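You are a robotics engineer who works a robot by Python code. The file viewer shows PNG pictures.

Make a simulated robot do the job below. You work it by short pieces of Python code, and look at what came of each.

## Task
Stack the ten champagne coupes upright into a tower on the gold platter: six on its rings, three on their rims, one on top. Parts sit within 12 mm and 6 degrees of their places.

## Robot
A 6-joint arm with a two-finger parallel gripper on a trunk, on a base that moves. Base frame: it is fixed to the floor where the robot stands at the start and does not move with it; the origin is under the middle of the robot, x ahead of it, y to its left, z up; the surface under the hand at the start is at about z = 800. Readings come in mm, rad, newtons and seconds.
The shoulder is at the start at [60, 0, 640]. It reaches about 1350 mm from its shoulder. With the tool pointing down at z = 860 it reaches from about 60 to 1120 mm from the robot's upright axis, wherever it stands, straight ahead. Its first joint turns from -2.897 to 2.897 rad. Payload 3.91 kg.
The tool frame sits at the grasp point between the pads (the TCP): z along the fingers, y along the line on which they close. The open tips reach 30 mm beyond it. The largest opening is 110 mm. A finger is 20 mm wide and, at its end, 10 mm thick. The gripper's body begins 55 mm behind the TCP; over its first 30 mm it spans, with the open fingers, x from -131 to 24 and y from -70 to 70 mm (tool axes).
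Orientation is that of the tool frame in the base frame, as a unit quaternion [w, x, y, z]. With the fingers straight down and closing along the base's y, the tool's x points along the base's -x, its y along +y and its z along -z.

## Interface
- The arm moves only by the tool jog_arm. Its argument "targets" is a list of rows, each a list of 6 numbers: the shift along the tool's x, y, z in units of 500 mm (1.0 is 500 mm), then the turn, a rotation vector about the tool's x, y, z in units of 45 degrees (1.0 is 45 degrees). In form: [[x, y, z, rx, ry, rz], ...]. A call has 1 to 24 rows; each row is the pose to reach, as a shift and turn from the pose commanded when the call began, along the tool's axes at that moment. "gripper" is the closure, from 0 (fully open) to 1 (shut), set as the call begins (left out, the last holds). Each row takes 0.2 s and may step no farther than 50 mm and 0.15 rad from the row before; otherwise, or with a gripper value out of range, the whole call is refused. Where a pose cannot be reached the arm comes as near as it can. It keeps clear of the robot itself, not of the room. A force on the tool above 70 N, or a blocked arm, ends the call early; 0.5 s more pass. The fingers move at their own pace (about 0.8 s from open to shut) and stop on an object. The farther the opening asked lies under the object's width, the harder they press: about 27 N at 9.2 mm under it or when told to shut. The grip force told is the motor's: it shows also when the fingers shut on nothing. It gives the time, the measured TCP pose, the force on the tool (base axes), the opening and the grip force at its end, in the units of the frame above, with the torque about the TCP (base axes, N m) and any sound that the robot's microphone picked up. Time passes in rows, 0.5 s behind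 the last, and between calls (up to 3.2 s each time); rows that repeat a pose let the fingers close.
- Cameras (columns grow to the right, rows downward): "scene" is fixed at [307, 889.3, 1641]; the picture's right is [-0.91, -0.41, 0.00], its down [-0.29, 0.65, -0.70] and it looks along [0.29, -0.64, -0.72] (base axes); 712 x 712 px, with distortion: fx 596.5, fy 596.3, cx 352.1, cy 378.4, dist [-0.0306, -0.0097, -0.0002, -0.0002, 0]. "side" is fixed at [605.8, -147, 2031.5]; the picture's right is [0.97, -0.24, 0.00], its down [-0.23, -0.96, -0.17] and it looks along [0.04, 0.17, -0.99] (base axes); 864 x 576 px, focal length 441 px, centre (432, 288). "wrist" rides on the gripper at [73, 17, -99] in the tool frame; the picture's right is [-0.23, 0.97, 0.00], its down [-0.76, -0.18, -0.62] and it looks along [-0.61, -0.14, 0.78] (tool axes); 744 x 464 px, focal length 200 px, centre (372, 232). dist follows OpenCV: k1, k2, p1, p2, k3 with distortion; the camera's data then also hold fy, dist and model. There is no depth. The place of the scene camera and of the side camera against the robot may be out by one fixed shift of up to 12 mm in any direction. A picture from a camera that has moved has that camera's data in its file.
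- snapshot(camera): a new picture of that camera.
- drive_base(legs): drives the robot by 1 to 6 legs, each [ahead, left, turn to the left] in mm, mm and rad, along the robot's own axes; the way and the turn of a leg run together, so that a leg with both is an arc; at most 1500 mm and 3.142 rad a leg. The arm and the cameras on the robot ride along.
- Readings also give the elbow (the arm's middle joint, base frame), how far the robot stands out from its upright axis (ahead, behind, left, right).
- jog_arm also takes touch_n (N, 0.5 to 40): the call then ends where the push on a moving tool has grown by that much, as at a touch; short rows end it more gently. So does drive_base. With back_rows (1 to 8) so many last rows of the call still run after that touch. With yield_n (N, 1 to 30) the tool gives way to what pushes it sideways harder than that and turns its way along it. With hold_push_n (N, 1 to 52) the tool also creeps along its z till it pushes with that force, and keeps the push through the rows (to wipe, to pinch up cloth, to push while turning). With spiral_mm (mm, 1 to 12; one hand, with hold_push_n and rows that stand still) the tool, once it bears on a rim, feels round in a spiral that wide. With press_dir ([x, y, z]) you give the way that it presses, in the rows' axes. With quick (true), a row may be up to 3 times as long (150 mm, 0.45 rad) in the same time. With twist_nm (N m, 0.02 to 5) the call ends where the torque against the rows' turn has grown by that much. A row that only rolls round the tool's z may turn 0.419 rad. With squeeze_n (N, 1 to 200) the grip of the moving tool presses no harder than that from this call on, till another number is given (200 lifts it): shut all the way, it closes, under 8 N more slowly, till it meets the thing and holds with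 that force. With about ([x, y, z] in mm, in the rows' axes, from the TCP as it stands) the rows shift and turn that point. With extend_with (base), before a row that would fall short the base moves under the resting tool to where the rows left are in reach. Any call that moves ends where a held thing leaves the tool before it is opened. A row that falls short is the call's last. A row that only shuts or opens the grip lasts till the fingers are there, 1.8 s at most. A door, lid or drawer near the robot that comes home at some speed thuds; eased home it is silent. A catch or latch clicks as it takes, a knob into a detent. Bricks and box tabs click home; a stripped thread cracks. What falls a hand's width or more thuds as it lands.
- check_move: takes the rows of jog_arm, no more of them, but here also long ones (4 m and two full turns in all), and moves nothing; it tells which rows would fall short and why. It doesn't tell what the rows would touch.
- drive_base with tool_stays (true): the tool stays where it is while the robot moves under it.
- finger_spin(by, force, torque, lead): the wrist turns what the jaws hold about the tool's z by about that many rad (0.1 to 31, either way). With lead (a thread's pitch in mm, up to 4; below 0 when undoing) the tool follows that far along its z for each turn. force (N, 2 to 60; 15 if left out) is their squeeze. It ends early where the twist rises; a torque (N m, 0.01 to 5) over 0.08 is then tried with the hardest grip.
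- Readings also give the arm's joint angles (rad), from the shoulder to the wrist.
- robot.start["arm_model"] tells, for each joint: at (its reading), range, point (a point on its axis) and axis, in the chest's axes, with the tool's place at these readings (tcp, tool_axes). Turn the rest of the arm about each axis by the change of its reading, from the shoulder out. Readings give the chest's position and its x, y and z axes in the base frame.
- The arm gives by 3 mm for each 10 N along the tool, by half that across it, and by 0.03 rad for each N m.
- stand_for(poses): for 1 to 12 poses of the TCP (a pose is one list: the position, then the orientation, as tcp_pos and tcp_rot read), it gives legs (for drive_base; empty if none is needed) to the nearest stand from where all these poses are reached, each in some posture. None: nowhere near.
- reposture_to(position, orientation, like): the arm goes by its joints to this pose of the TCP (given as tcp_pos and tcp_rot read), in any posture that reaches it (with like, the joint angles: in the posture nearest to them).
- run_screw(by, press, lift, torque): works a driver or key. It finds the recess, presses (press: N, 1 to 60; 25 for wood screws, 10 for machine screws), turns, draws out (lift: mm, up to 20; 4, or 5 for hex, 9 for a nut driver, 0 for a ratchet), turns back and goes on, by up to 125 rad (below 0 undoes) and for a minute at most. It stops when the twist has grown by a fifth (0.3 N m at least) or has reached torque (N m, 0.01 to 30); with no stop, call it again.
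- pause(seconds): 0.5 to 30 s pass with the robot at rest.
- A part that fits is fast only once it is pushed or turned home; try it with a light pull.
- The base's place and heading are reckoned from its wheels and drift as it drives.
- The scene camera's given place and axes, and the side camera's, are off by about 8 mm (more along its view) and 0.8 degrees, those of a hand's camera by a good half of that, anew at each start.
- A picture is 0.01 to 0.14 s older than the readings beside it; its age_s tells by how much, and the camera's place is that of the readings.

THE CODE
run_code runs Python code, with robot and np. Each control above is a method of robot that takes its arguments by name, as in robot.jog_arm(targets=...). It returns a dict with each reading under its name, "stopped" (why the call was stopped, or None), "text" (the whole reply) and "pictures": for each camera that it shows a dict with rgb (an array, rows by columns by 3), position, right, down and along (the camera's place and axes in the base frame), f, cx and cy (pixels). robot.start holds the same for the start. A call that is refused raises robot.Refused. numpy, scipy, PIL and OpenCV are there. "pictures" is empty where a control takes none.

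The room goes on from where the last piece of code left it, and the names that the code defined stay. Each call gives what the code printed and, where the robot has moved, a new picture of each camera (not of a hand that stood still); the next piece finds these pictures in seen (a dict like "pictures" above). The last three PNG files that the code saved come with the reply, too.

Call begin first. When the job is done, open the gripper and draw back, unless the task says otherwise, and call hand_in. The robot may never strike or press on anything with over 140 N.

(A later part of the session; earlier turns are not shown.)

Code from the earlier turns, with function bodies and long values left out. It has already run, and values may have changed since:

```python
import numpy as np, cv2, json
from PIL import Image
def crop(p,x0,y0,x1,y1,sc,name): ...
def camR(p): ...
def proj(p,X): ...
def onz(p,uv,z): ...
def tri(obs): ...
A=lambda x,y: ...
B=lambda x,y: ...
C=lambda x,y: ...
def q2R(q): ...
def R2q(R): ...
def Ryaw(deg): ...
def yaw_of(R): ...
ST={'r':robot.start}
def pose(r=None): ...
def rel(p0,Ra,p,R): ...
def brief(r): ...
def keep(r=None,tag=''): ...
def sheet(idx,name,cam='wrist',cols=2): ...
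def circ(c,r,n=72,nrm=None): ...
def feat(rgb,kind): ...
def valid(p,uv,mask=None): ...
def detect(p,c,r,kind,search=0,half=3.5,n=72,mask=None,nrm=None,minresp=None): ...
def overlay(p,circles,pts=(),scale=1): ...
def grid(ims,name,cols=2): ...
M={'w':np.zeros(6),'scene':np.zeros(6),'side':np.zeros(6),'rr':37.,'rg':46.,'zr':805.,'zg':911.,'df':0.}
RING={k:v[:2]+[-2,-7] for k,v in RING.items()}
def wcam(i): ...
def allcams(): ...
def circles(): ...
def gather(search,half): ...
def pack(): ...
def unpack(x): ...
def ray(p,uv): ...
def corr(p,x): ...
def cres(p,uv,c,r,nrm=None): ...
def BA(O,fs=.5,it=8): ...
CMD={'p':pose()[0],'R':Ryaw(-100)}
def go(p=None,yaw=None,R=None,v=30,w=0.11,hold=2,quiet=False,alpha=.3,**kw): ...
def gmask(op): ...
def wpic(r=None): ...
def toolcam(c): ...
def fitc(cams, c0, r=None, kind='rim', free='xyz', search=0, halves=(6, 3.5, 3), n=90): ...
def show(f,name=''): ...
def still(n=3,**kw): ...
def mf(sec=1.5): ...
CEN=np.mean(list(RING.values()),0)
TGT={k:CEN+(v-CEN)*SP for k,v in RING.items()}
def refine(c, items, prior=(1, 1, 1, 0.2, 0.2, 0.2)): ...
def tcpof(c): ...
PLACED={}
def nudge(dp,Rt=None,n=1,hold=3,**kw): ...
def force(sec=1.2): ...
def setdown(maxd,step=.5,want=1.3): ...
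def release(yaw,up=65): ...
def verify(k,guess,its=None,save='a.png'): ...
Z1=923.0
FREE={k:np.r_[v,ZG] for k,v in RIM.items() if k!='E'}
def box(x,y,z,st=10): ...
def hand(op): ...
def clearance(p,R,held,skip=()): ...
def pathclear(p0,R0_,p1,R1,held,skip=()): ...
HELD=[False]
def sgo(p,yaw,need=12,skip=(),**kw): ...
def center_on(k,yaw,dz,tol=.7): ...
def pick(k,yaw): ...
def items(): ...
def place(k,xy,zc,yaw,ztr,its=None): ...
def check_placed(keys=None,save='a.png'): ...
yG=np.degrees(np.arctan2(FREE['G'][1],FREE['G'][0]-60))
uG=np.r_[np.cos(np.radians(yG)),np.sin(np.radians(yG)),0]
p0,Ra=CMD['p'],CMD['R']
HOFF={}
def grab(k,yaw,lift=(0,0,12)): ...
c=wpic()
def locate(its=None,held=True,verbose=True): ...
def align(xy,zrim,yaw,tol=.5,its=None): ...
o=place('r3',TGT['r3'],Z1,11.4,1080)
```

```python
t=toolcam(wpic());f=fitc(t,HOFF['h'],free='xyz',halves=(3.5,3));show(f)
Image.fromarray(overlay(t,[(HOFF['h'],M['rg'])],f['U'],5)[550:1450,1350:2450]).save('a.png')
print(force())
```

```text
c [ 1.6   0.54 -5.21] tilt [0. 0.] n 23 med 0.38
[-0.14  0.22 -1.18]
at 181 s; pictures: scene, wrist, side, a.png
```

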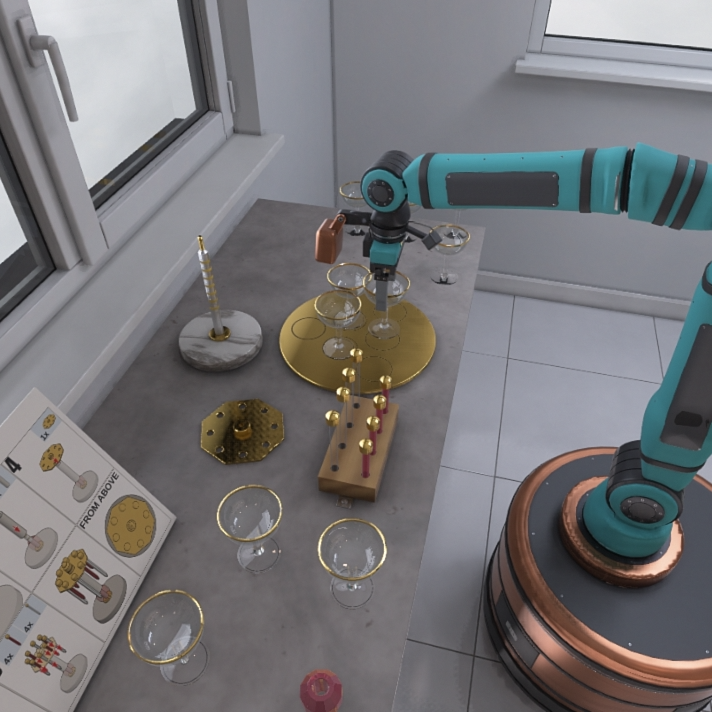

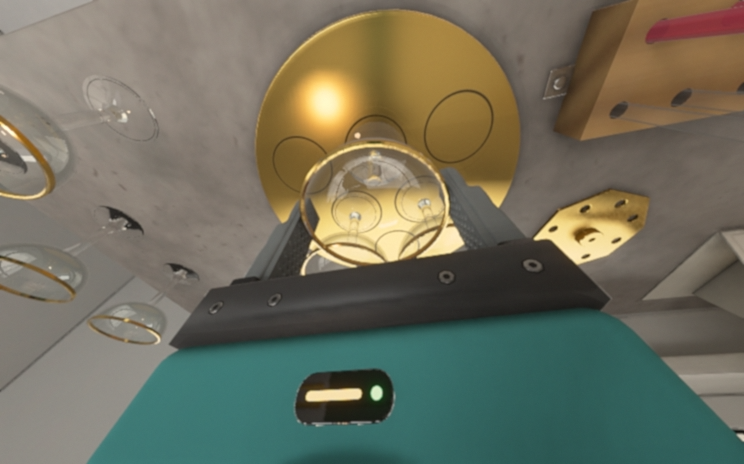

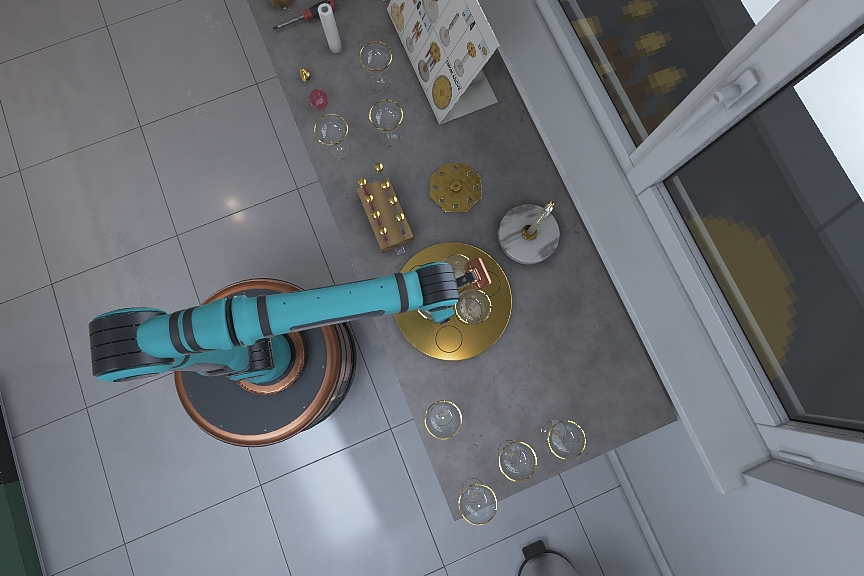

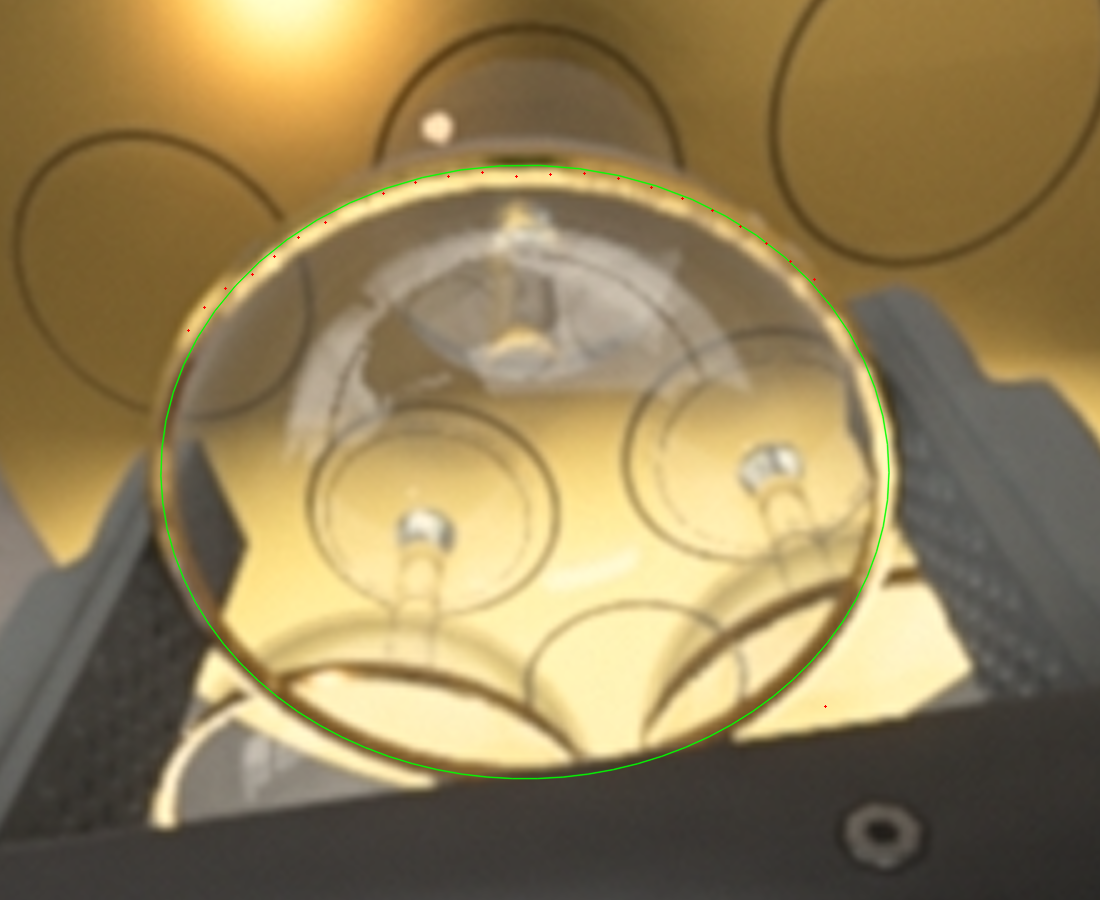

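```python
def locate(its=None,held=True,verbose=True):
    c=wpic();q,pt,Rt,x=refine(c,its or items(),prior=(.7,.7,.7,.1,.1,.1))
    out=dict(c=c,q=q,pt=pt,Rt=Rt,x=x)
    if np.abs(x[:3]).max()>3 or np.abs(x[3:]).max()>.6: raise RuntimeError('vision off %s'%x)
    CMD['p'],CMD['R']=pt,Rt
    if held:
        f=fitc(toolcam(c),HOFF['h'],free='xy',halves=(3.5,3));out['h']=f['c'] if f else HOFF['h']*np.nan;out['rim']=pt+Rt@HOFF['h']
        if np.abs(out['h']-HOFF['h']).max()>3: raise RuntimeError('shifted in grip? %s %s'%(f['c'],HOFF['h']))
    if verbose: print('  tcp',pt,'tilt',np.degrees(Rt[:2,2]),'dx',x[:3],*(('held now',out['h'],'rim',out['rim']) if held else ()))
    return out
xy=TGT['r3']
o=align(xy,Z1+25,11.4);nudge([0,0,-22],n=7);o=align(xy,Z1+2.5,11.4);print(setdown(6));o=locate();print(xy)
```

```text
tcp [643.89 -11.55 955.98] tilt [-0.16 -0.22] dx [-0.37  0.28 -0.03] held now [-0.69  0.21  4.2 ] rim [644.15 -11.49 951.78]
  tcp [644.49 -11.98 952.46] tilt [-0.2  -0.13] dx [-0.86  0.2  -0.12] held now [-0.68  0.21  4.2 ] rim [644.75 -11.91 948.26]
  tcp [644.47 -11.37 930.33] tilt [-0.22 -0.15] dx [-0.01 -0.15 -0.17] held now [-0.74  0.23  4.2 ] rim [644.72 -11.3  926.13]
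  tcp [644.47 -12.16 929.92] tilt [-0.2  -0.08] dx [ 0.33 -0.15 -0.26] held now [-0.75  0.24  4.2 ] rim [644.73 -12.09 925.72]
  free force [ 0.2   0.17 -1.12]
  down 3.5 [-0.5   0.32  3.93]
(3.5, array([-0.5 ,  0.32,  3.93]))
  tcp [643.37 -12.83 927.34] tilt [-0.05 -0.23] dx [-0.23  0.15 -0.54] held now [-0.73  0.19  4.2 ] rim [643.64 -12.77 923.15]
[644.26 -11.87]
at 200 s; pictures: scene, wrist, side
```

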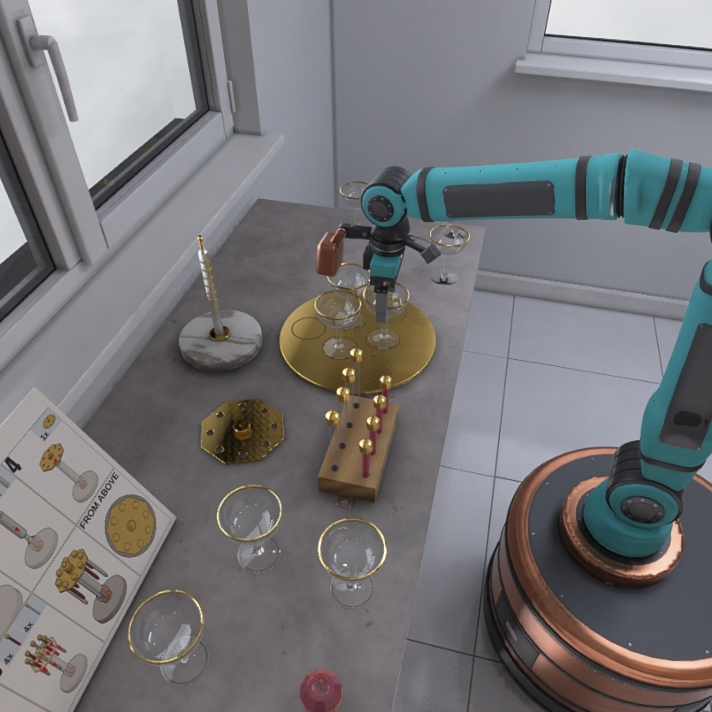

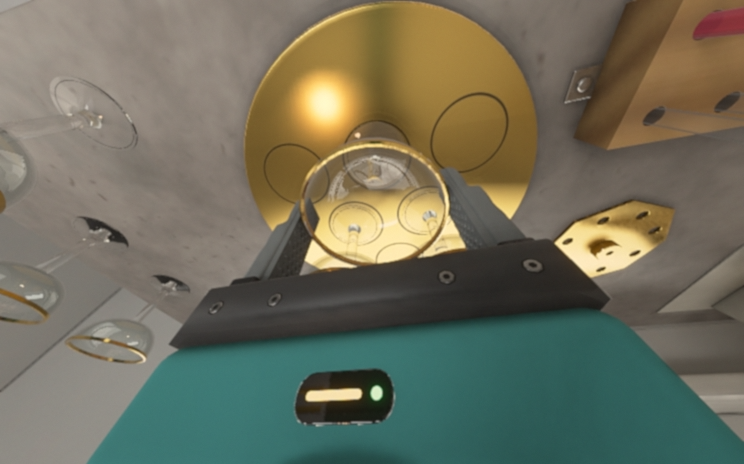

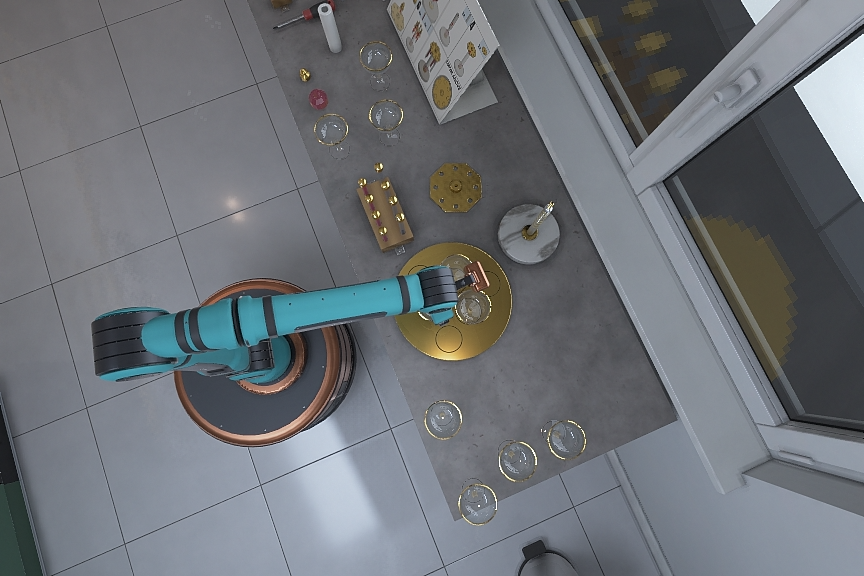

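```python
release(11.4);HELD[0]=False
PLACED['r3']=np.r_[o['rim'][:2],Z1]
check_placed()
def corner(k,a,b,d=96.):
    a,b=PLACED[a][:2],PLACED[b][:2];m=(a+b)/2;L=np.linalg.norm(b-a);n=np.array([-(b-a)[1],(b-a)[0]])/L
    n*=np.sign(n@(RING[k]-m));return m+n*np.sqrt(d*d-L*L/4)
for k,a,b in(('r2','r1','r4'),('r0','r1','r3'),('r5','r3','r4')):
    TGT[k]=corner(k,a,b);print(k,TGT[k],TGT[k]-RING[k])
for k in 'DCBA':
    print(k,[(y,round(clearance(FREE[k]+[0,0,4.5],Ryaw(y),False,skip=(k,))[0])) for y in range(-110,41,20)])
sgo(np.r_[FREE['D'][:2],1000],-10)
pick('D',-10)
```

```text
t 202.1 p [644.7 -13.7 927.1] yaw 11.3 tilt [-0.46 -0.04] F [1.2, 0.2, 1.5] open 94.4 gf 0.0 stop None []
t 203.1 p [644.5 -14.  927.3] yaw 11.3 tilt [-0.57 -0.06] F [0.2, 0.6, 0.4] open 109.4 gf 0.0 stop None []
t 205.2 p [644.5 -11.2 993.8] yaw 11.7 tilt [-0.01  0.11] F [0.0, 0.1, 0.2] open 109.4 gf 0.0 stop None []
  tcp [643.31 -12.22 992.51] tilt [0.01 0.12] dx [0.2  0.2  0.53]
  r1 c [736.06 -42.83 923.  ] tilt [0. 0.] n 22 med 0.21
  r4 none
  r3 c [643.52 -12.48 923.  ] tilt [0. 0.] n 14 med 0.24
r2 [806.85  22.38] [2.71 1.89]
r0 [ 664.51 -106.47] [-0.17 -3.83]
r5 [624.13  81.23] [-3.65  1.51]
D [(-110, 18), (-90, 8), (-70, 8), (-50, 20), (-30, 44), (-10, 66), (10, 80), (30, 64)]
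C [(-110, 18), (-90, 8), (-70, 8), (-50, 14), (-30, 24), (-10, 47), (10, 58), (30, 58)]
B [(-110, 50), (-90, 27), (-70, 15), (-50, 14), (-30, 24), (-10, 47), (10, 58), (30, 58)]
A [(-110, 59), (-90, 58), (-70, 58), (-50, 58), (-30, 58), (-10, 58), (10, 71), (30, 82)]
[clear 38 r3] t 209.3 p [ 877.3 -407.   998.2] yaw -10.0 tilt [0.35 0.08] F [0.8, -0.3, 0.3] open 109.4 gf 0.1 stop None []
[clear 20 D] t 211.3 p [ 875.3 -408.1  961.8] yaw -10.2 tilt [-0.23  0.02] F [0.0, -0.2, 0.3] open 109.4 gf 0.0 stop None []
  in tool [-1.71  1.94 47.67] n 85 med 0.21
  in tool [ 1.13  0.04 48.93] n 83 med 0.27
[clear 10 D] t 214.3 p [ 877.1 -406.6  918.9] yaw -10.2 tilt [-0.34  0.03] F [0.7, 0.5, -0.4] open 109.4 gf 0.1 stop None []
  in tool [ 0.27 -0.13  4.3 ] n 65 med 0.44
t 215.5 p [ 878.7 -407.1  920.1] yaw -10.1 tilt [0.03 0.34] F [0.4, 0.5, -0.9] open 97.2 gf 0.0 stop None []
t 217.9 p [ 877.6 -405.6  919.4] yaw -10.2 tilt [0.02 0.23] F [-1.0, 0.8, 0.3] open 89.0 gf 7.7 stop None []
t 218.8 p [ 877.3 -405.9  919.4] yaw -10.2 tilt [-0.09  0.24] F [0.0, 0.0, -0.4] open 89.0 gf 10.5 stop None []
t 220.3 p [ 877.4 -406.4  931.1] yaw -10.2 tilt [-0.09  0.24] F [0.8, 0.3, -1.2] open 89.0 gf 10.1 stop None []
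  force [ 0.07 -0.03 -1.39]
  held c [-0.01  0.05  5.93] tilt [0. 0.] n 52 med 0.37
  held c [ 0.7  -0.16  4.53] tilt [1.91 1.04] n 53 med 0.34
at 222 s; pictures: scene, wrist, side, a.png
```

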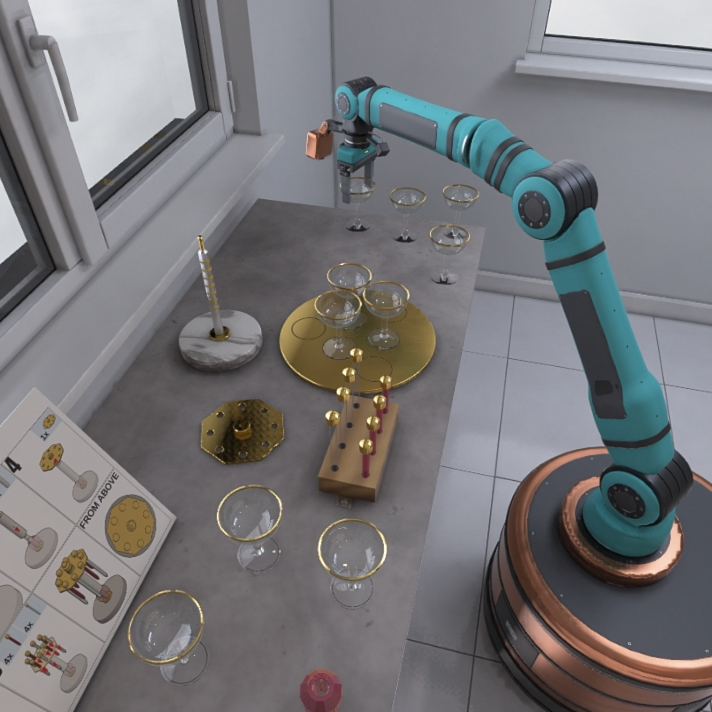

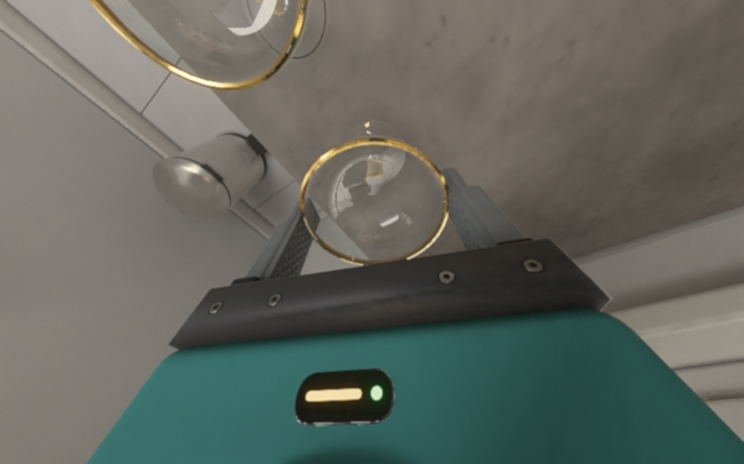

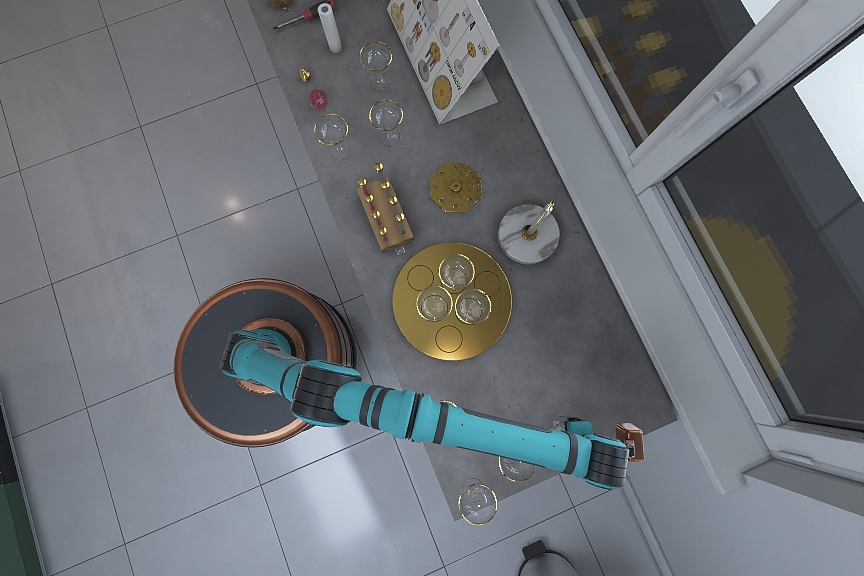

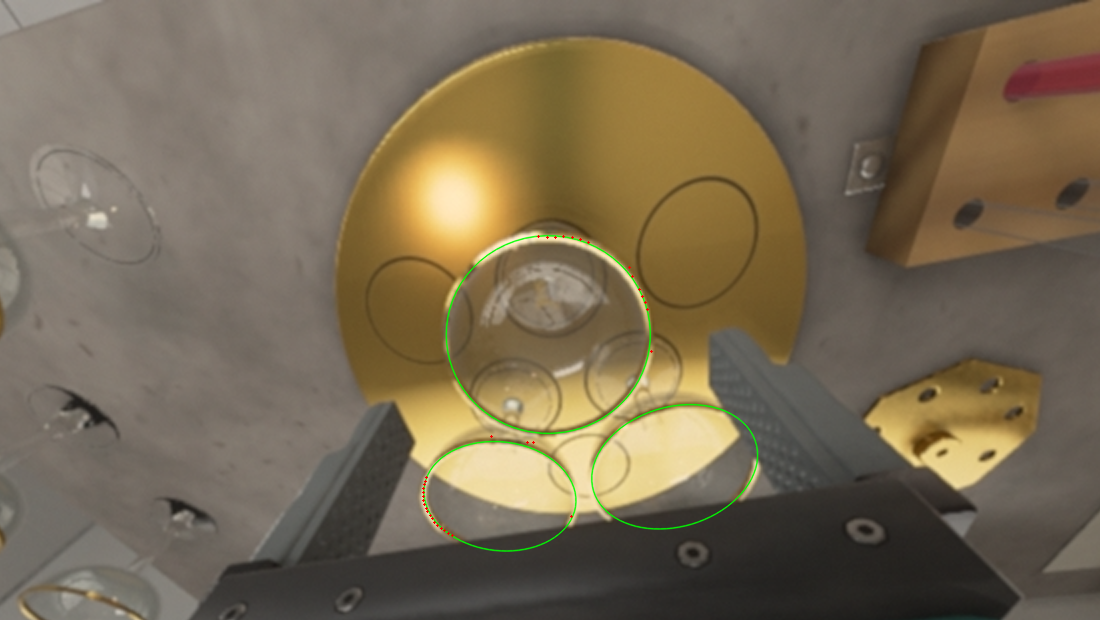

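```python
def setdown(maxd,step=.4,want=1.0):
    Ff=force(2);print('  free force',Ff);d=0
    while d<maxd:
        nudge([0,0,-step],hold=1);d+=step;F=force()-Ff
        if np.linalg.norm(F)>.6: print('  down %.1f'%d,F)
        if np.hypot(*F[:2])>2.0: raise RuntimeError('side force')
        if F[2]>want: return d,F
    raise RuntimeError('no contact')
print('rod clearance',clearance(np.r_[TGT['r2'],928],Ryaw(11.4),False,skip=('r1','r4')))
sgo([850,-330,1040],-10,v=16)
sgo([830,-200,1080],0,v=22)
o=place('r2',TGT['r2'],Z1,9,1080);print(TGT['r2'])
```

```text
rod clearance (np.float64(16.973601348261088), 'rod')
[clear 39 C] t 224.2 p [ 850.6 -331.2 1042.4] yaw -10.2 tilt [-0.09  0.24] F [-0.5, -0.6, -1.3] open 89.0 gf 10.7 stop None []
[clear 61 C] t 226.5 p [ 829.4 -199.5 1081.5] yaw 0.0 tilt [ 0.23 -0.11] F [-0.8, 0.5, -1.0] open 89.0 gf 9.9 stop None []
[clear 36 r1] t 229.8 p [ 807.5   23.9 1080.2] yaw 9.1 tilt [-0.01  0.11] F [-0.2, -0.3, -1.6] open 89.0 gf 10.4 stop None []
  tcp [ 805.46   23.85 1081.08] tilt [0.11 0.11] dx [-0.19  0.43  0.79] held now [ 0.16 -0.32  5.93] rim [ 805.47   23.91 1075.15]
[clear 13 r4] t 232.4 p [808.   23.6 958.4] yaw 9.1 tilt [-0.01  0.11] F [0.0, 1.0, -0.4] open 89.0 gf 10.0 stop None []
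  tcp [805.61  22.32 956.82] tilt [0.04 0.12] dx [ 0.24  0.51 -0.21] held now [-0.07 -0.08  5.93] rim [805.62  22.38 950.89]
  tcp [808.16  21.62 953.63] tilt [0.04 0.12] dx [ 1.12 -0.56 -0.97] held now [-0.14  0.02  5.93] rim [808.17  21.68 947.7 ]
  tcp [806.91  22.59 954.43] tilt [0.06 0.06] dx [-0.28 -0.61  0.84] held now [-0.15  0.    5.93] rim [806.92  22.65 948.5 ]
  tcp [807.06  21.8  931.87] tilt [-0.05  0.07] dx [ 0.35 -0.45 -0.44] held now [-0.16  0.01  5.93] rim [807.06  21.85 925.94]
  tcp [806.35  22.68 931.62] tilt [-0.04  0.15] dx [ 0.7  -0.06 -0.05] held now [-0.17 -0.02  5.93] rim [806.35  22.75 925.69]
  free force [-0.07  0.22 -1.14]
  down 3.6 [ 0.2  -0.24  0.53]
  down 4.0 [0.12 0.22 2.03]
(3.9999999999999996, array([0.12, 0.22, 2.03]))
  tcp [806.39  22.86 928.68] tilt [-0.04  0.15] dx [ 0.   -0.73  0.75] held now [-0.16 -0.09  5.93] rim [806.39  22.92 922.75]
[806.85  22.38]
at 257 s; pictures: scene, wrist, side
```

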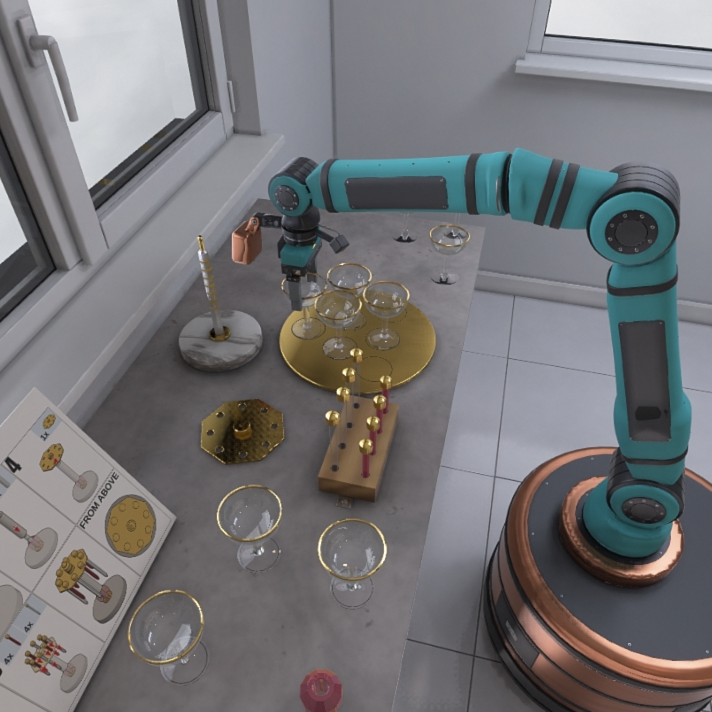

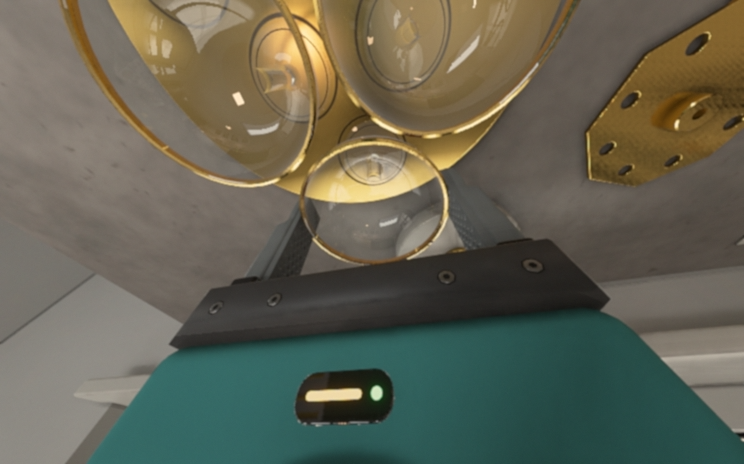

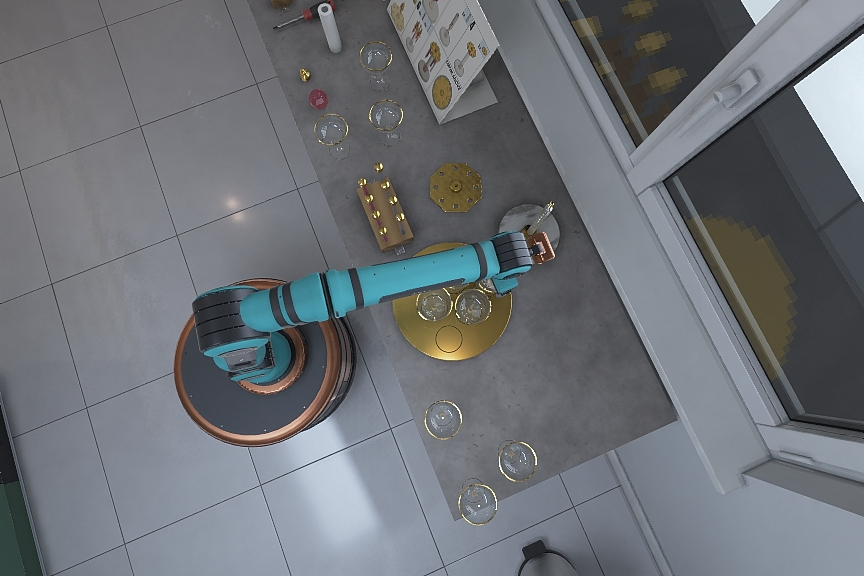

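```python
release(9);HELD[0]=False
PLACED['r2']=np.r_[o['rim'][:2],Z1]
check_placed()
sgo(np.r_[FREE['C'][:2],1000],-5)
pick('C',-5)
sgo([760,-400,1080],-5,v=16)
o=place('r0',TGT['r0'],Z1,-108,1080);print(TGT['r0'])
```

```text
t 258.5 p [807.   23.2 927.6] yaw 8.8 tilt [ 0.02 -0.23] F [-0.4, 0.0, 0.1] open 94.2 gf 0.0 stop None []
t 259.5 p [807.1  22.9 928.1] yaw 8.8 tilt [-0.1  -0.24] F [-0.2, 0.0, -0.4] open 110.0 gf 0.2 stop None []
t 261.6 p [807.3  23.2 993.6] yaw 8.8 tilt [-0.1  -0.24] F [0.4, 0.1, -0.4] open 110.0 gf 0.1 stop None []
  tcp [806.34  23.16 993.03] tilt [-0.09 -0.13] dx [-0.06 -0.73  0.25]
  r1 c [736.35 -41.75 923.  ] tilt [0. 0.] n 31 med 0.18
  r4 c [717.3   52.81 923.  ] tilt [0. 0.] n 17 med 0.45
  r3 none
  r2 c [805.99  22.51 923.  ] tilt [0. 0.] n 60 med 0.20
[clear 20 rod] t 265.8 p [ 749.5 -425.9 1002.5] yaw -5.2 tilt [0.01 0.11] F [0.1, 0.2, 0.2] open 110.0 gf 0.0 stop None []
[clear 20 C] t 267.3 p [ 750.9 -427.8  963.7] yaw -5.2 tilt [0.12 0.11] F [0.5, -0.4, 0.2] open 110.0 gf 0.1 stop None []
  in tool [-0.17  2.48 49.83] n 90 med 0.28
  in tool [-0.35 -0.34 49.36] n 87 med 0.26
[clear 10 C] t 270.3 p [ 750.5 -425.2  919. ] yaw -5.2 tilt [0.01 0.11] F [0.2, 0.6, -0.2] open 110.0 gf 0.1 stop None []
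  in tool [-0.63  0.03  5.74] n 62 med 0.38
t 272.0 p [ 750.1 -425.6  919.1] yaw -5.3 tilt [-0.01 -0.11] F [-0.2, 0.5, -0.2] open 98.6 gf 0.1 stop None []
t 274.6 p [ 750.4 -425.8  918.5] yaw -5.3 tilt [-0.11  0.01] F [-0.9, 0.3, 3.0] open 88.3 gf 5.4 stop None []
t 275.5 p [ 750.4 -425.7  918.5] yaw -5.3 tilt [-0.12 -0.11] F [-1.4, -0.6, 3.0] open 88.1 gf 10.4 stop None []
t 277.1 p [ 751.7 -425.5  929.8] yaw -5.3 tilt [-0.01 -0.11] F [-0.1, 0.5, -1.4] open 88.1 gf 9.6 stop None []
  force [-0.07  0.08 -1.28]
  held c [-1.    0.63  6.57] tilt [0. 0.] n 47 med 0.22
  held c [0.46 0.18 3.88] tilt [3.13 1.2 ] n 51 med 0.31
[clear 47 B] t 281.1 p [ 761.1 -399.2 1081.4] yaw -4.7 tilt [-0.12 -0.22] F [0.0, 0.8, -1.5] open 88.1 gf 9.9 stop None []
[clear 40 r1] t 285.5 p [ 666.2 -104.2 1078.9] yaw -107.7 tilt [-0.07  0.09] F [0.1, 0.2, -1.3] open 88.1 gf 9.7 stop None []
  tcp [ 664.74 -105.32 1079.11] tilt [-0.14  0.03] dx [ 0.64  0.05 -0.06] held now [-0.06 -0.37  6.57] rim [ 665.02 -106.45 1072.54]
[clear 12 r3] t 288.2 p [ 664.3 -105.5  956.7] yaw -108.0 tilt [ 0.16 -0.03] F [-0.1, 0.6, -0.9] open 88.1 gf 10.4 stop None []
  tcp [ 663.54 -106.16  956.56] tilt [ 0.11 -0.03] dx [ 0.24 -0.42  0.55] held now [-0.09  0.15  6.57] rim [ 663.84 -107.31  950.  ]
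  tcp [ 664.33 -104.96  955.45] tilt [ 0.18 -0.12] dx [0.09 0.37 0.61] held now [-0.12  0.2   6.57] rim [ 664.64 -106.11  948.89]
  tcp [ 665.08 -105.51  933.78] tilt [0.17 0.01] dx [0.77 0.   0.74] held now [-0.15  0.21  6.57] rim [ 665.39 -106.65  927.22]
  tcp [ 664.65 -105.31  932.13] tilt [ 0.17 -0.  ] dx [0.48 0.21 0.73] held now [-0.13  0.24  6.57] rim [ 664.96 -106.45  925.56]
  free force [ 0.02 -0.04 -1.25]
  down 3.6 [-0.02  0.14  0.81]
  down 4.0 [-0.2   0.32  1.02]
(3.9999999999999996, array([-0.2 ,  0.32,  1.02]))
  tcp [ 664.2  -104.46  928.57] tilt [ 0.19 -0.04] dx [-0.85  0.02  1.1 ] held now [-0.11  0.25  6.57] rim [ 664.51 -105.61  922.01]
[ 664.51 -106.47]
at 311 s; pictures: scene, wrist, side, a.png
```

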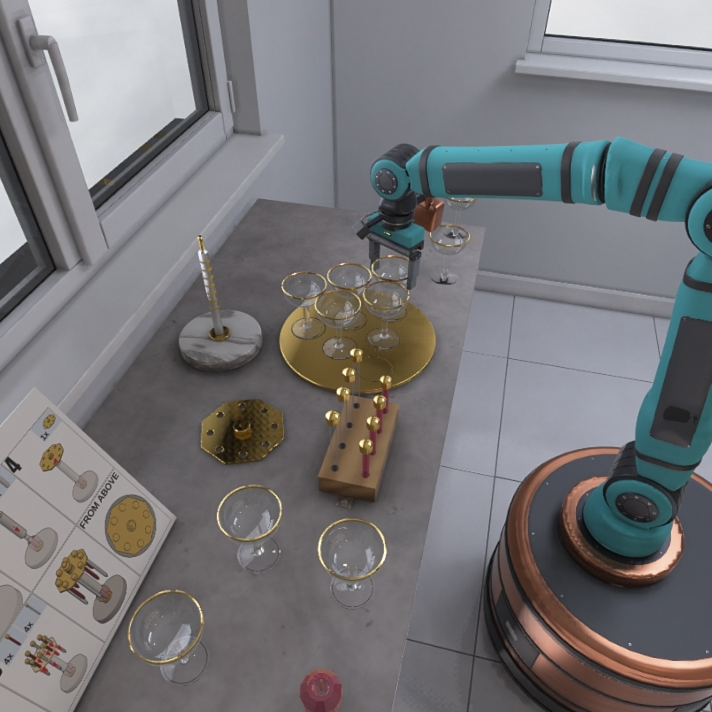

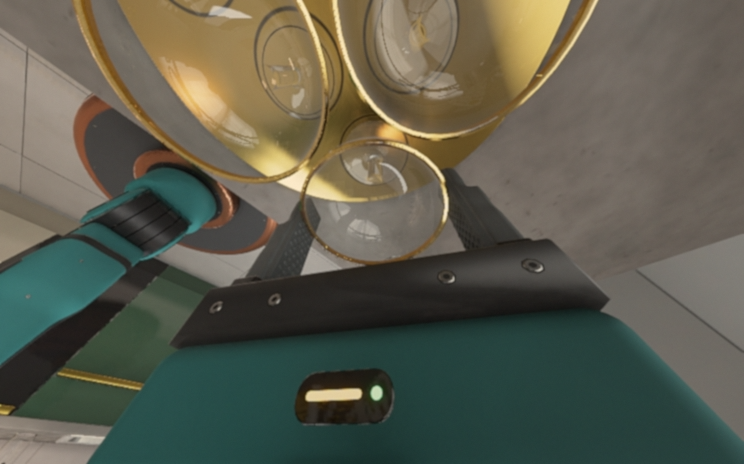

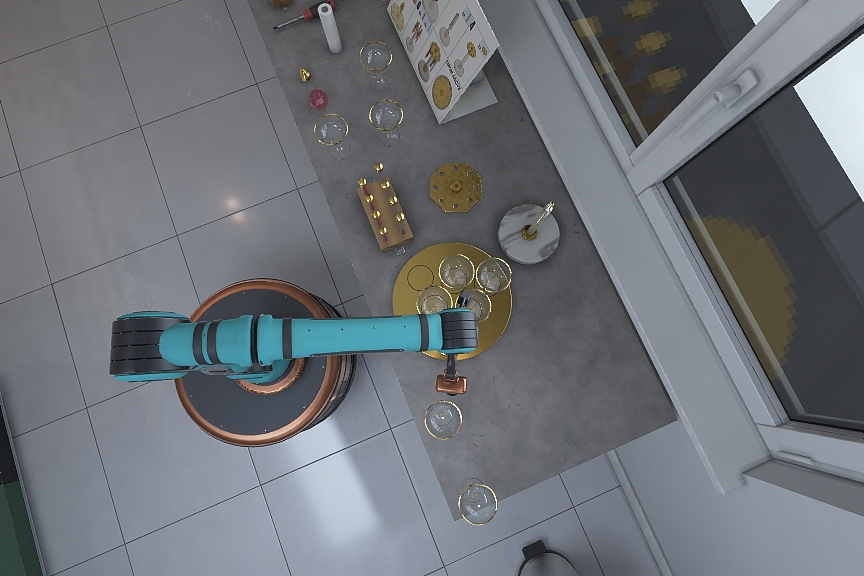

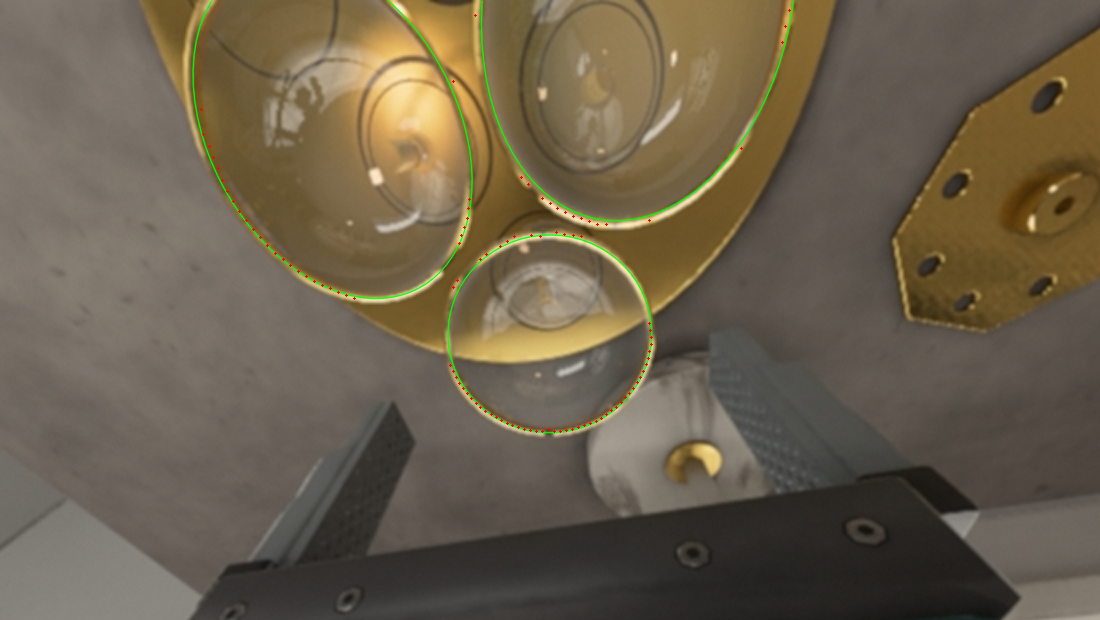

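```python
release(-108);HELD[0]=False
PLACED['r0']=np.r_[o['rim'][:2],Z1]
check_placed()
sgo(np.r_[FREE['B'][:2],1000],-20)
pick('B',-20)
sgo([640,-470,1080],-20,v=16)
o=place('r5',TGT['r5'],Z1,-48.6,1080);print(TGT['r5'])
```

```text
t 313.0 p [ 664.3 -104.5  928.3] yaw -108.1 tilt [0. 0.] F [0.0, -0.7, 0.1] open 95.1 gf 0.1 stop None []
t 314.2 p [ 664.7 -104.3  928.7] yaw -108.1 tilt [ 0.18 -0.44] F [0.3, -0.1, 0.2] open 110.3 gf 0.0 stop None []
t 316.2 p [ 664.7 -103.4  993.6] yaw -108.1 tilt [-0.16  0.03] F [-0.3, -0.3, 0.1] open 110.3 gf 0.0 stop None []
  tcp [ 663.93 -105.28  993.43] tilt [-0.03  0.03] dx [ 0.46 -0.03  0.78]
  r1 none
  r4 none
  r3 c [644.17 -14.3  923.  ] tilt [0. 0.] n 15 med 0.19
  r2 none
  r0 c [ 664.5 -104.3  923. ] tilt [0. 0.] n 57 med 0.34
[clear 39 r0] t 320.0 p [ 633.6 -496.9 1001.2] yaw -20.1 tilt [ 0.11 -0.02] F [-1.2, 0.2, 0.1] open 110.3 gf 0.0 stop None []
[clear 20 B] t 321.5 p [ 634.5 -495.9  962.6] yaw -20.1 tilt [ 0.11 -0.02] F [0.0, 0.3, 0.1] open 110.3 gf 0.1 stop None []
  in tool [-1.21  0.77 49.24] n 88 med 0.31
[clear 9 B] t 323.4 p [ 633.1 -496.6  918.5] yaw -20.1 tilt [ 0.11 -0.02] F [0.1, -0.3, 0.1] open 110.3 gf 0.1 stop None []
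  in tool [-0.8   0.43  5.73] n 68 med 0.29
  in tool [0.02 0.36 4.4 ] n 66 med 0.42
t 325.7 p [ 635.8 -495.5  917.7] yaw -20.1 tilt [0.04 0.23] F [0.0, 0.0, -0.5] open 96.9 gf 0.0 stop None []
t 328.1 p [ 636.  -495.7  917.9] yaw -20.1 tilt [ 0.32 -0.17] F [0.1, 1.2, 1.4] open 87.7 gf 7.0 stop None []
t 329.0 p [ 636.3 -495.7  917.9] yaw -20.1 tilt [ 0.21 -0.15] F [-1.1, 0.1, 3.7] open 87.5 gf 10.6 stop None []
t 330.7 p [ 634.  -495.3  929. ] yaw -20.1 tilt [ 0.32 -0.17] F [-0.1, -0.2, -1.6] open 87.5 gf 10.8 stop None []
  force [ 0.16 -0.12 -1.27]
  held c [-0.17  0.22  4.88] tilt [0. 0.] n 51 med 0.31
  held c [0.84 0.12 3.  ] tilt [2.41 1.06] n 51 med 0.19
[clear 101 A] t 335.1 p [ 640.8 -468.9 1079.9] yaw -20.1 tilt [ 0.21 -0.15] F [0.1, -0.5, -0.8] open 87.5 gf 9.9 stop None []
[clear 36 r0] t 342.8 p [ 625.4   82.3 1079.5] yaw -48.7 tilt [-0.25 -0.27] F [0.9, 0.6, -1.5] open 87.5 gf 10.8 stop None []
  tcp [ 624.96   81.25 1080.22] tilt [-0.15 -0.11] dx [ 0.32 -0.27  0.16] held now [ 0.2  -0.3   4.88] rim [ 625.22   81.26 1075.34]
[clear 13 r3] t 345.5 p [625.4  83.1 958.2] yaw -48.7 tilt [-0.25 -0.27] F [0.0, 0.1, -0.6] open 87.5 gf 10.7 stop None []
  tcp [624.28  81.96 958.14] tilt [-0.06 -0.21] dx [0.31 0.61 0.29] held now [-0.19  0.72  4.88] rim [624.55  81.96 953.26]
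  tcp [623.64  81.29 951.7 ] tilt [-0.01 -0.27] dx [-0.18  0.72 -0.07] held now [-0.19  0.75  4.88] rim [623.92  81.29 946.83]
  tcp [624.63  81.2  953.36] tilt [-0.12 -0.23] dx [-0.43  0.86  0.08] held now [-0.23  0.89  4.88] rim [624.9   81.2  948.48]
  tcp [624.66  81.16 953.37] tilt [-0.12 -0.23] dx [-0.38  0.84  0.05] held now [-0.3   1.01  4.88] rim [624.93  81.16 948.5 ]
  tcp [623.17  81.71 931.19] tilt [-0.02 -0.25] dx [0.7  1.4  1.09] held now [-0.14  0.74  4.88] rim [623.45  81.7  926.32]
  tcp [624.88  80.21 930.37] tilt [-0.14 -0.19] dx [0.3  0.54 0.64] held now [-0.1   0.68  4.88] rim [625.14  80.21 925.49]
  tcp [624.05  81.53 929.76] tilt [-0.14 -0.16] dx [ 0.3  -0.23  0.62] held now [-0.11  0.69  4.88] rim [624.32  81.54 924.88]
  free force [ 0.02  0.01 -1.34]
  down 3.2 [-0.21  0.13  1.55]
(3.1999999999999997, array([-0.21,  0.13,  1.55]))
  tcp [623.06  82.   927.91] tilt [-0.04 -0.14] dx [ 0.8   0.23 -0.07] held now [-0.06  0.63  4.88] rim [623.33  82.   923.03]
[624.13  81.23]
at 368 s; pictures: scene, wrist, side, a.png
```

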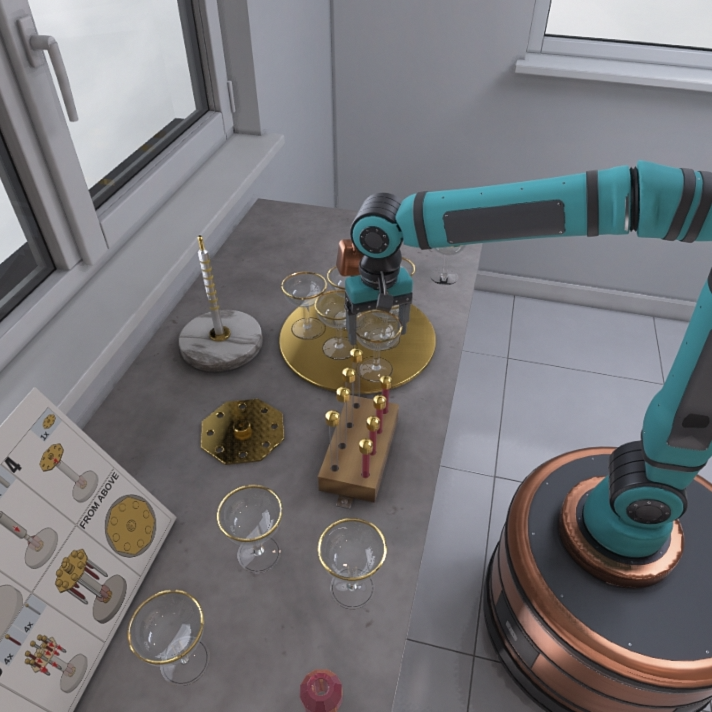

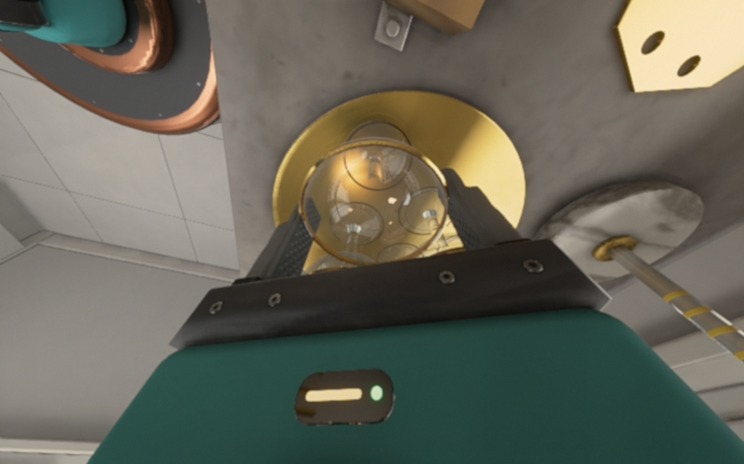

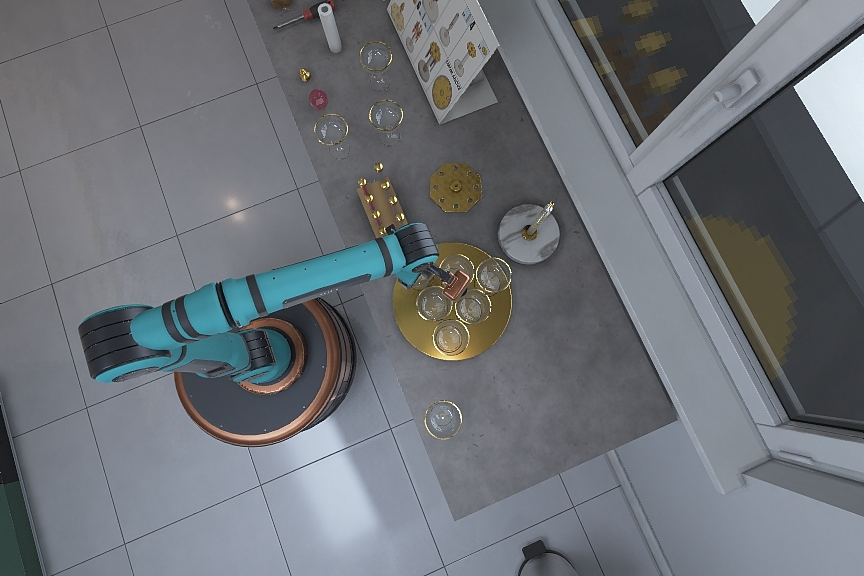

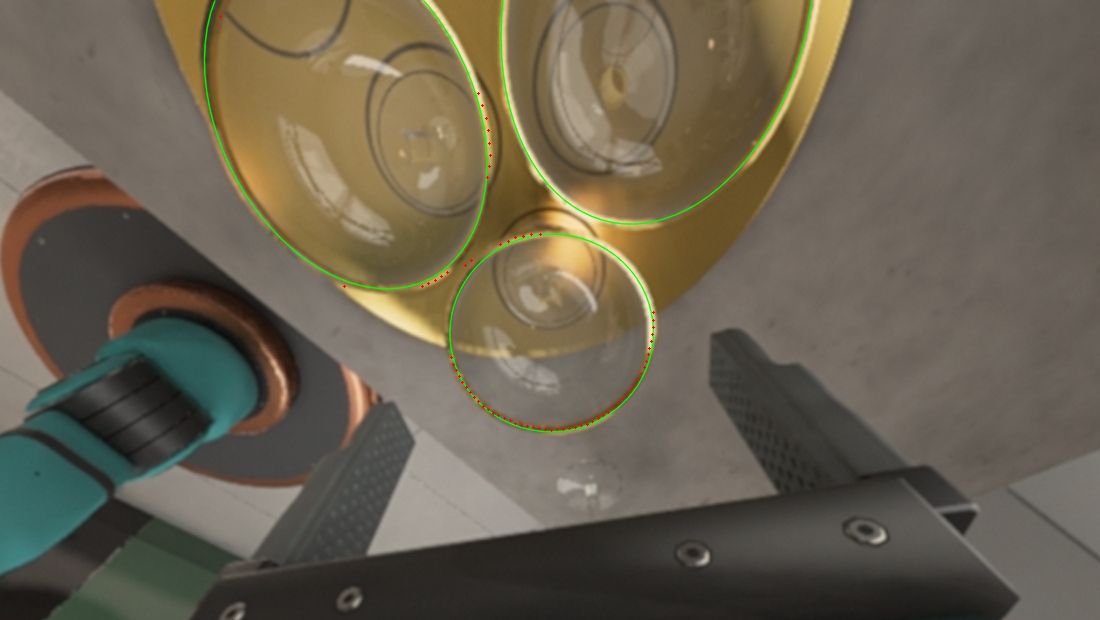

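```python
release(-48.6);HELD[0]=False
PLACED['r5']=np.r_[o['rim'][:2],Z1]
SV=[]
for yw in(-48.6,11.4,71.4):
    u=np.r_[np.cos(np.radians(yw)),np.sin(np.radians(yw))]
    sgo(np.r_[CEN+5*u,1085],yw,v=25)
    SV.append(locate(held=False)['q'])
ims=[]
res={}
for k in PLACED:
    f=fitc(SV,PLACED[k],free='xy',halves=(3,2.5));res[k]=f;show(f,k);print('     planned',PLACED[k][:2],'off ring',np.linalg.norm(f['c'][:2]-RING[k]).round(1))
for i,q in enumerate(SV): ims.append(overlay(q,[(res[k]['c'],M['rg']) for k in PLACED],[res[k]['U'][i] for k in PLACED],3)[:800,700:1600])
ims.append(cv2.resize(SV[1]['rgb'],None,fx=3,fy=3,interpolation=cv2.INTER_CUBIC)[:800,700:1600])
grid(ims,'a.png')
```

```text
t 369.5 p [623.8  82.4 927.6] yaw -48.7 tilt [-0.25 -0.27] F [0.0, -0.3, 0.3] open 93.4 gf 0.1 stop None []
t 370.5 p [623.9  83.  927.9] yaw -48.7 tilt [ 0.21 -0.09] F [-0.3, -0.1, -0.5] open 109.6 gf 0.1 stop None []
t 372.6 p [624.2  81.9 990.8] yaw -48.7 tilt [0.08 0.46] F [0.1, -0.2, 0.0] open 109.6 gf 0.1 stop None []
[clear 38 r5] t 374.7 p [ 700.4   -7.4 1087.1] yaw -48.6 tilt [ 0.1  -0.05] F [-0.1, -0.5, -0.8] open 109.6 gf 0.0 stop None []
  tcp [ 700.59   -6.93 1085.36] tilt [0.19 0.11] dx [0.31 0.72 0.34]
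[clear 130 r1] t 377.6 p [ 707.1    2.6 1083. ] yaw 11.5 tilt [-0.32 -0.26] F [0.1, 0.0, 0.4] open 109.6 gf 0.0 stop None []
  tcp [ 705.56    1.7  1083.43] tilt [-0.35 -0.24] dx [0.28 0.3  0.37]
[clear 128 r4] t 380.6 p [ 701.1    5.  1086. ] yaw 71.3 tilt [0.12 0.23] F [-0.7, 0.3, -0.2] open 109.6 gf 0.1 stop None []
  tcp [ 698.79    4.05 1085.07] tilt [0.15 0.13] dx [0.17 0.21 0.25]
r1 c [735.17 -43.56 923.  ] tilt [0. 0.] n 59 med 0.37
     planned [736.  -42.4] off ring 2.6
r4 c [718.    52.57 923.  ] tilt [0. 0.] n 58 med 0.47
     planned [716.1  53.7] off ring 3.1
r3 c [645.2 -13.2 923. ] tilt [0. 0.] n 32 med 0.58
     planned [643.64 -12.77] off ring 2.0
r2 c [806.6   22.73 923.  ] tilt [0. 0.] n 151 med 0.19
     planned [806.39  22.92] off ring 3.3
r0 c [ 664.2  -104.51  923.  ] tilt [0. 0.] n 108 med 0.25
     planned [ 664.51 -105.61] off ring 1.9
r5 c [622.97  80.9  923.  ] tilt [0. 0.] n 65 med 0.50
     planned [623.33  82.  ] off ring 5.0
at 381 s; pictures: scene, wrist, side, a.png
```

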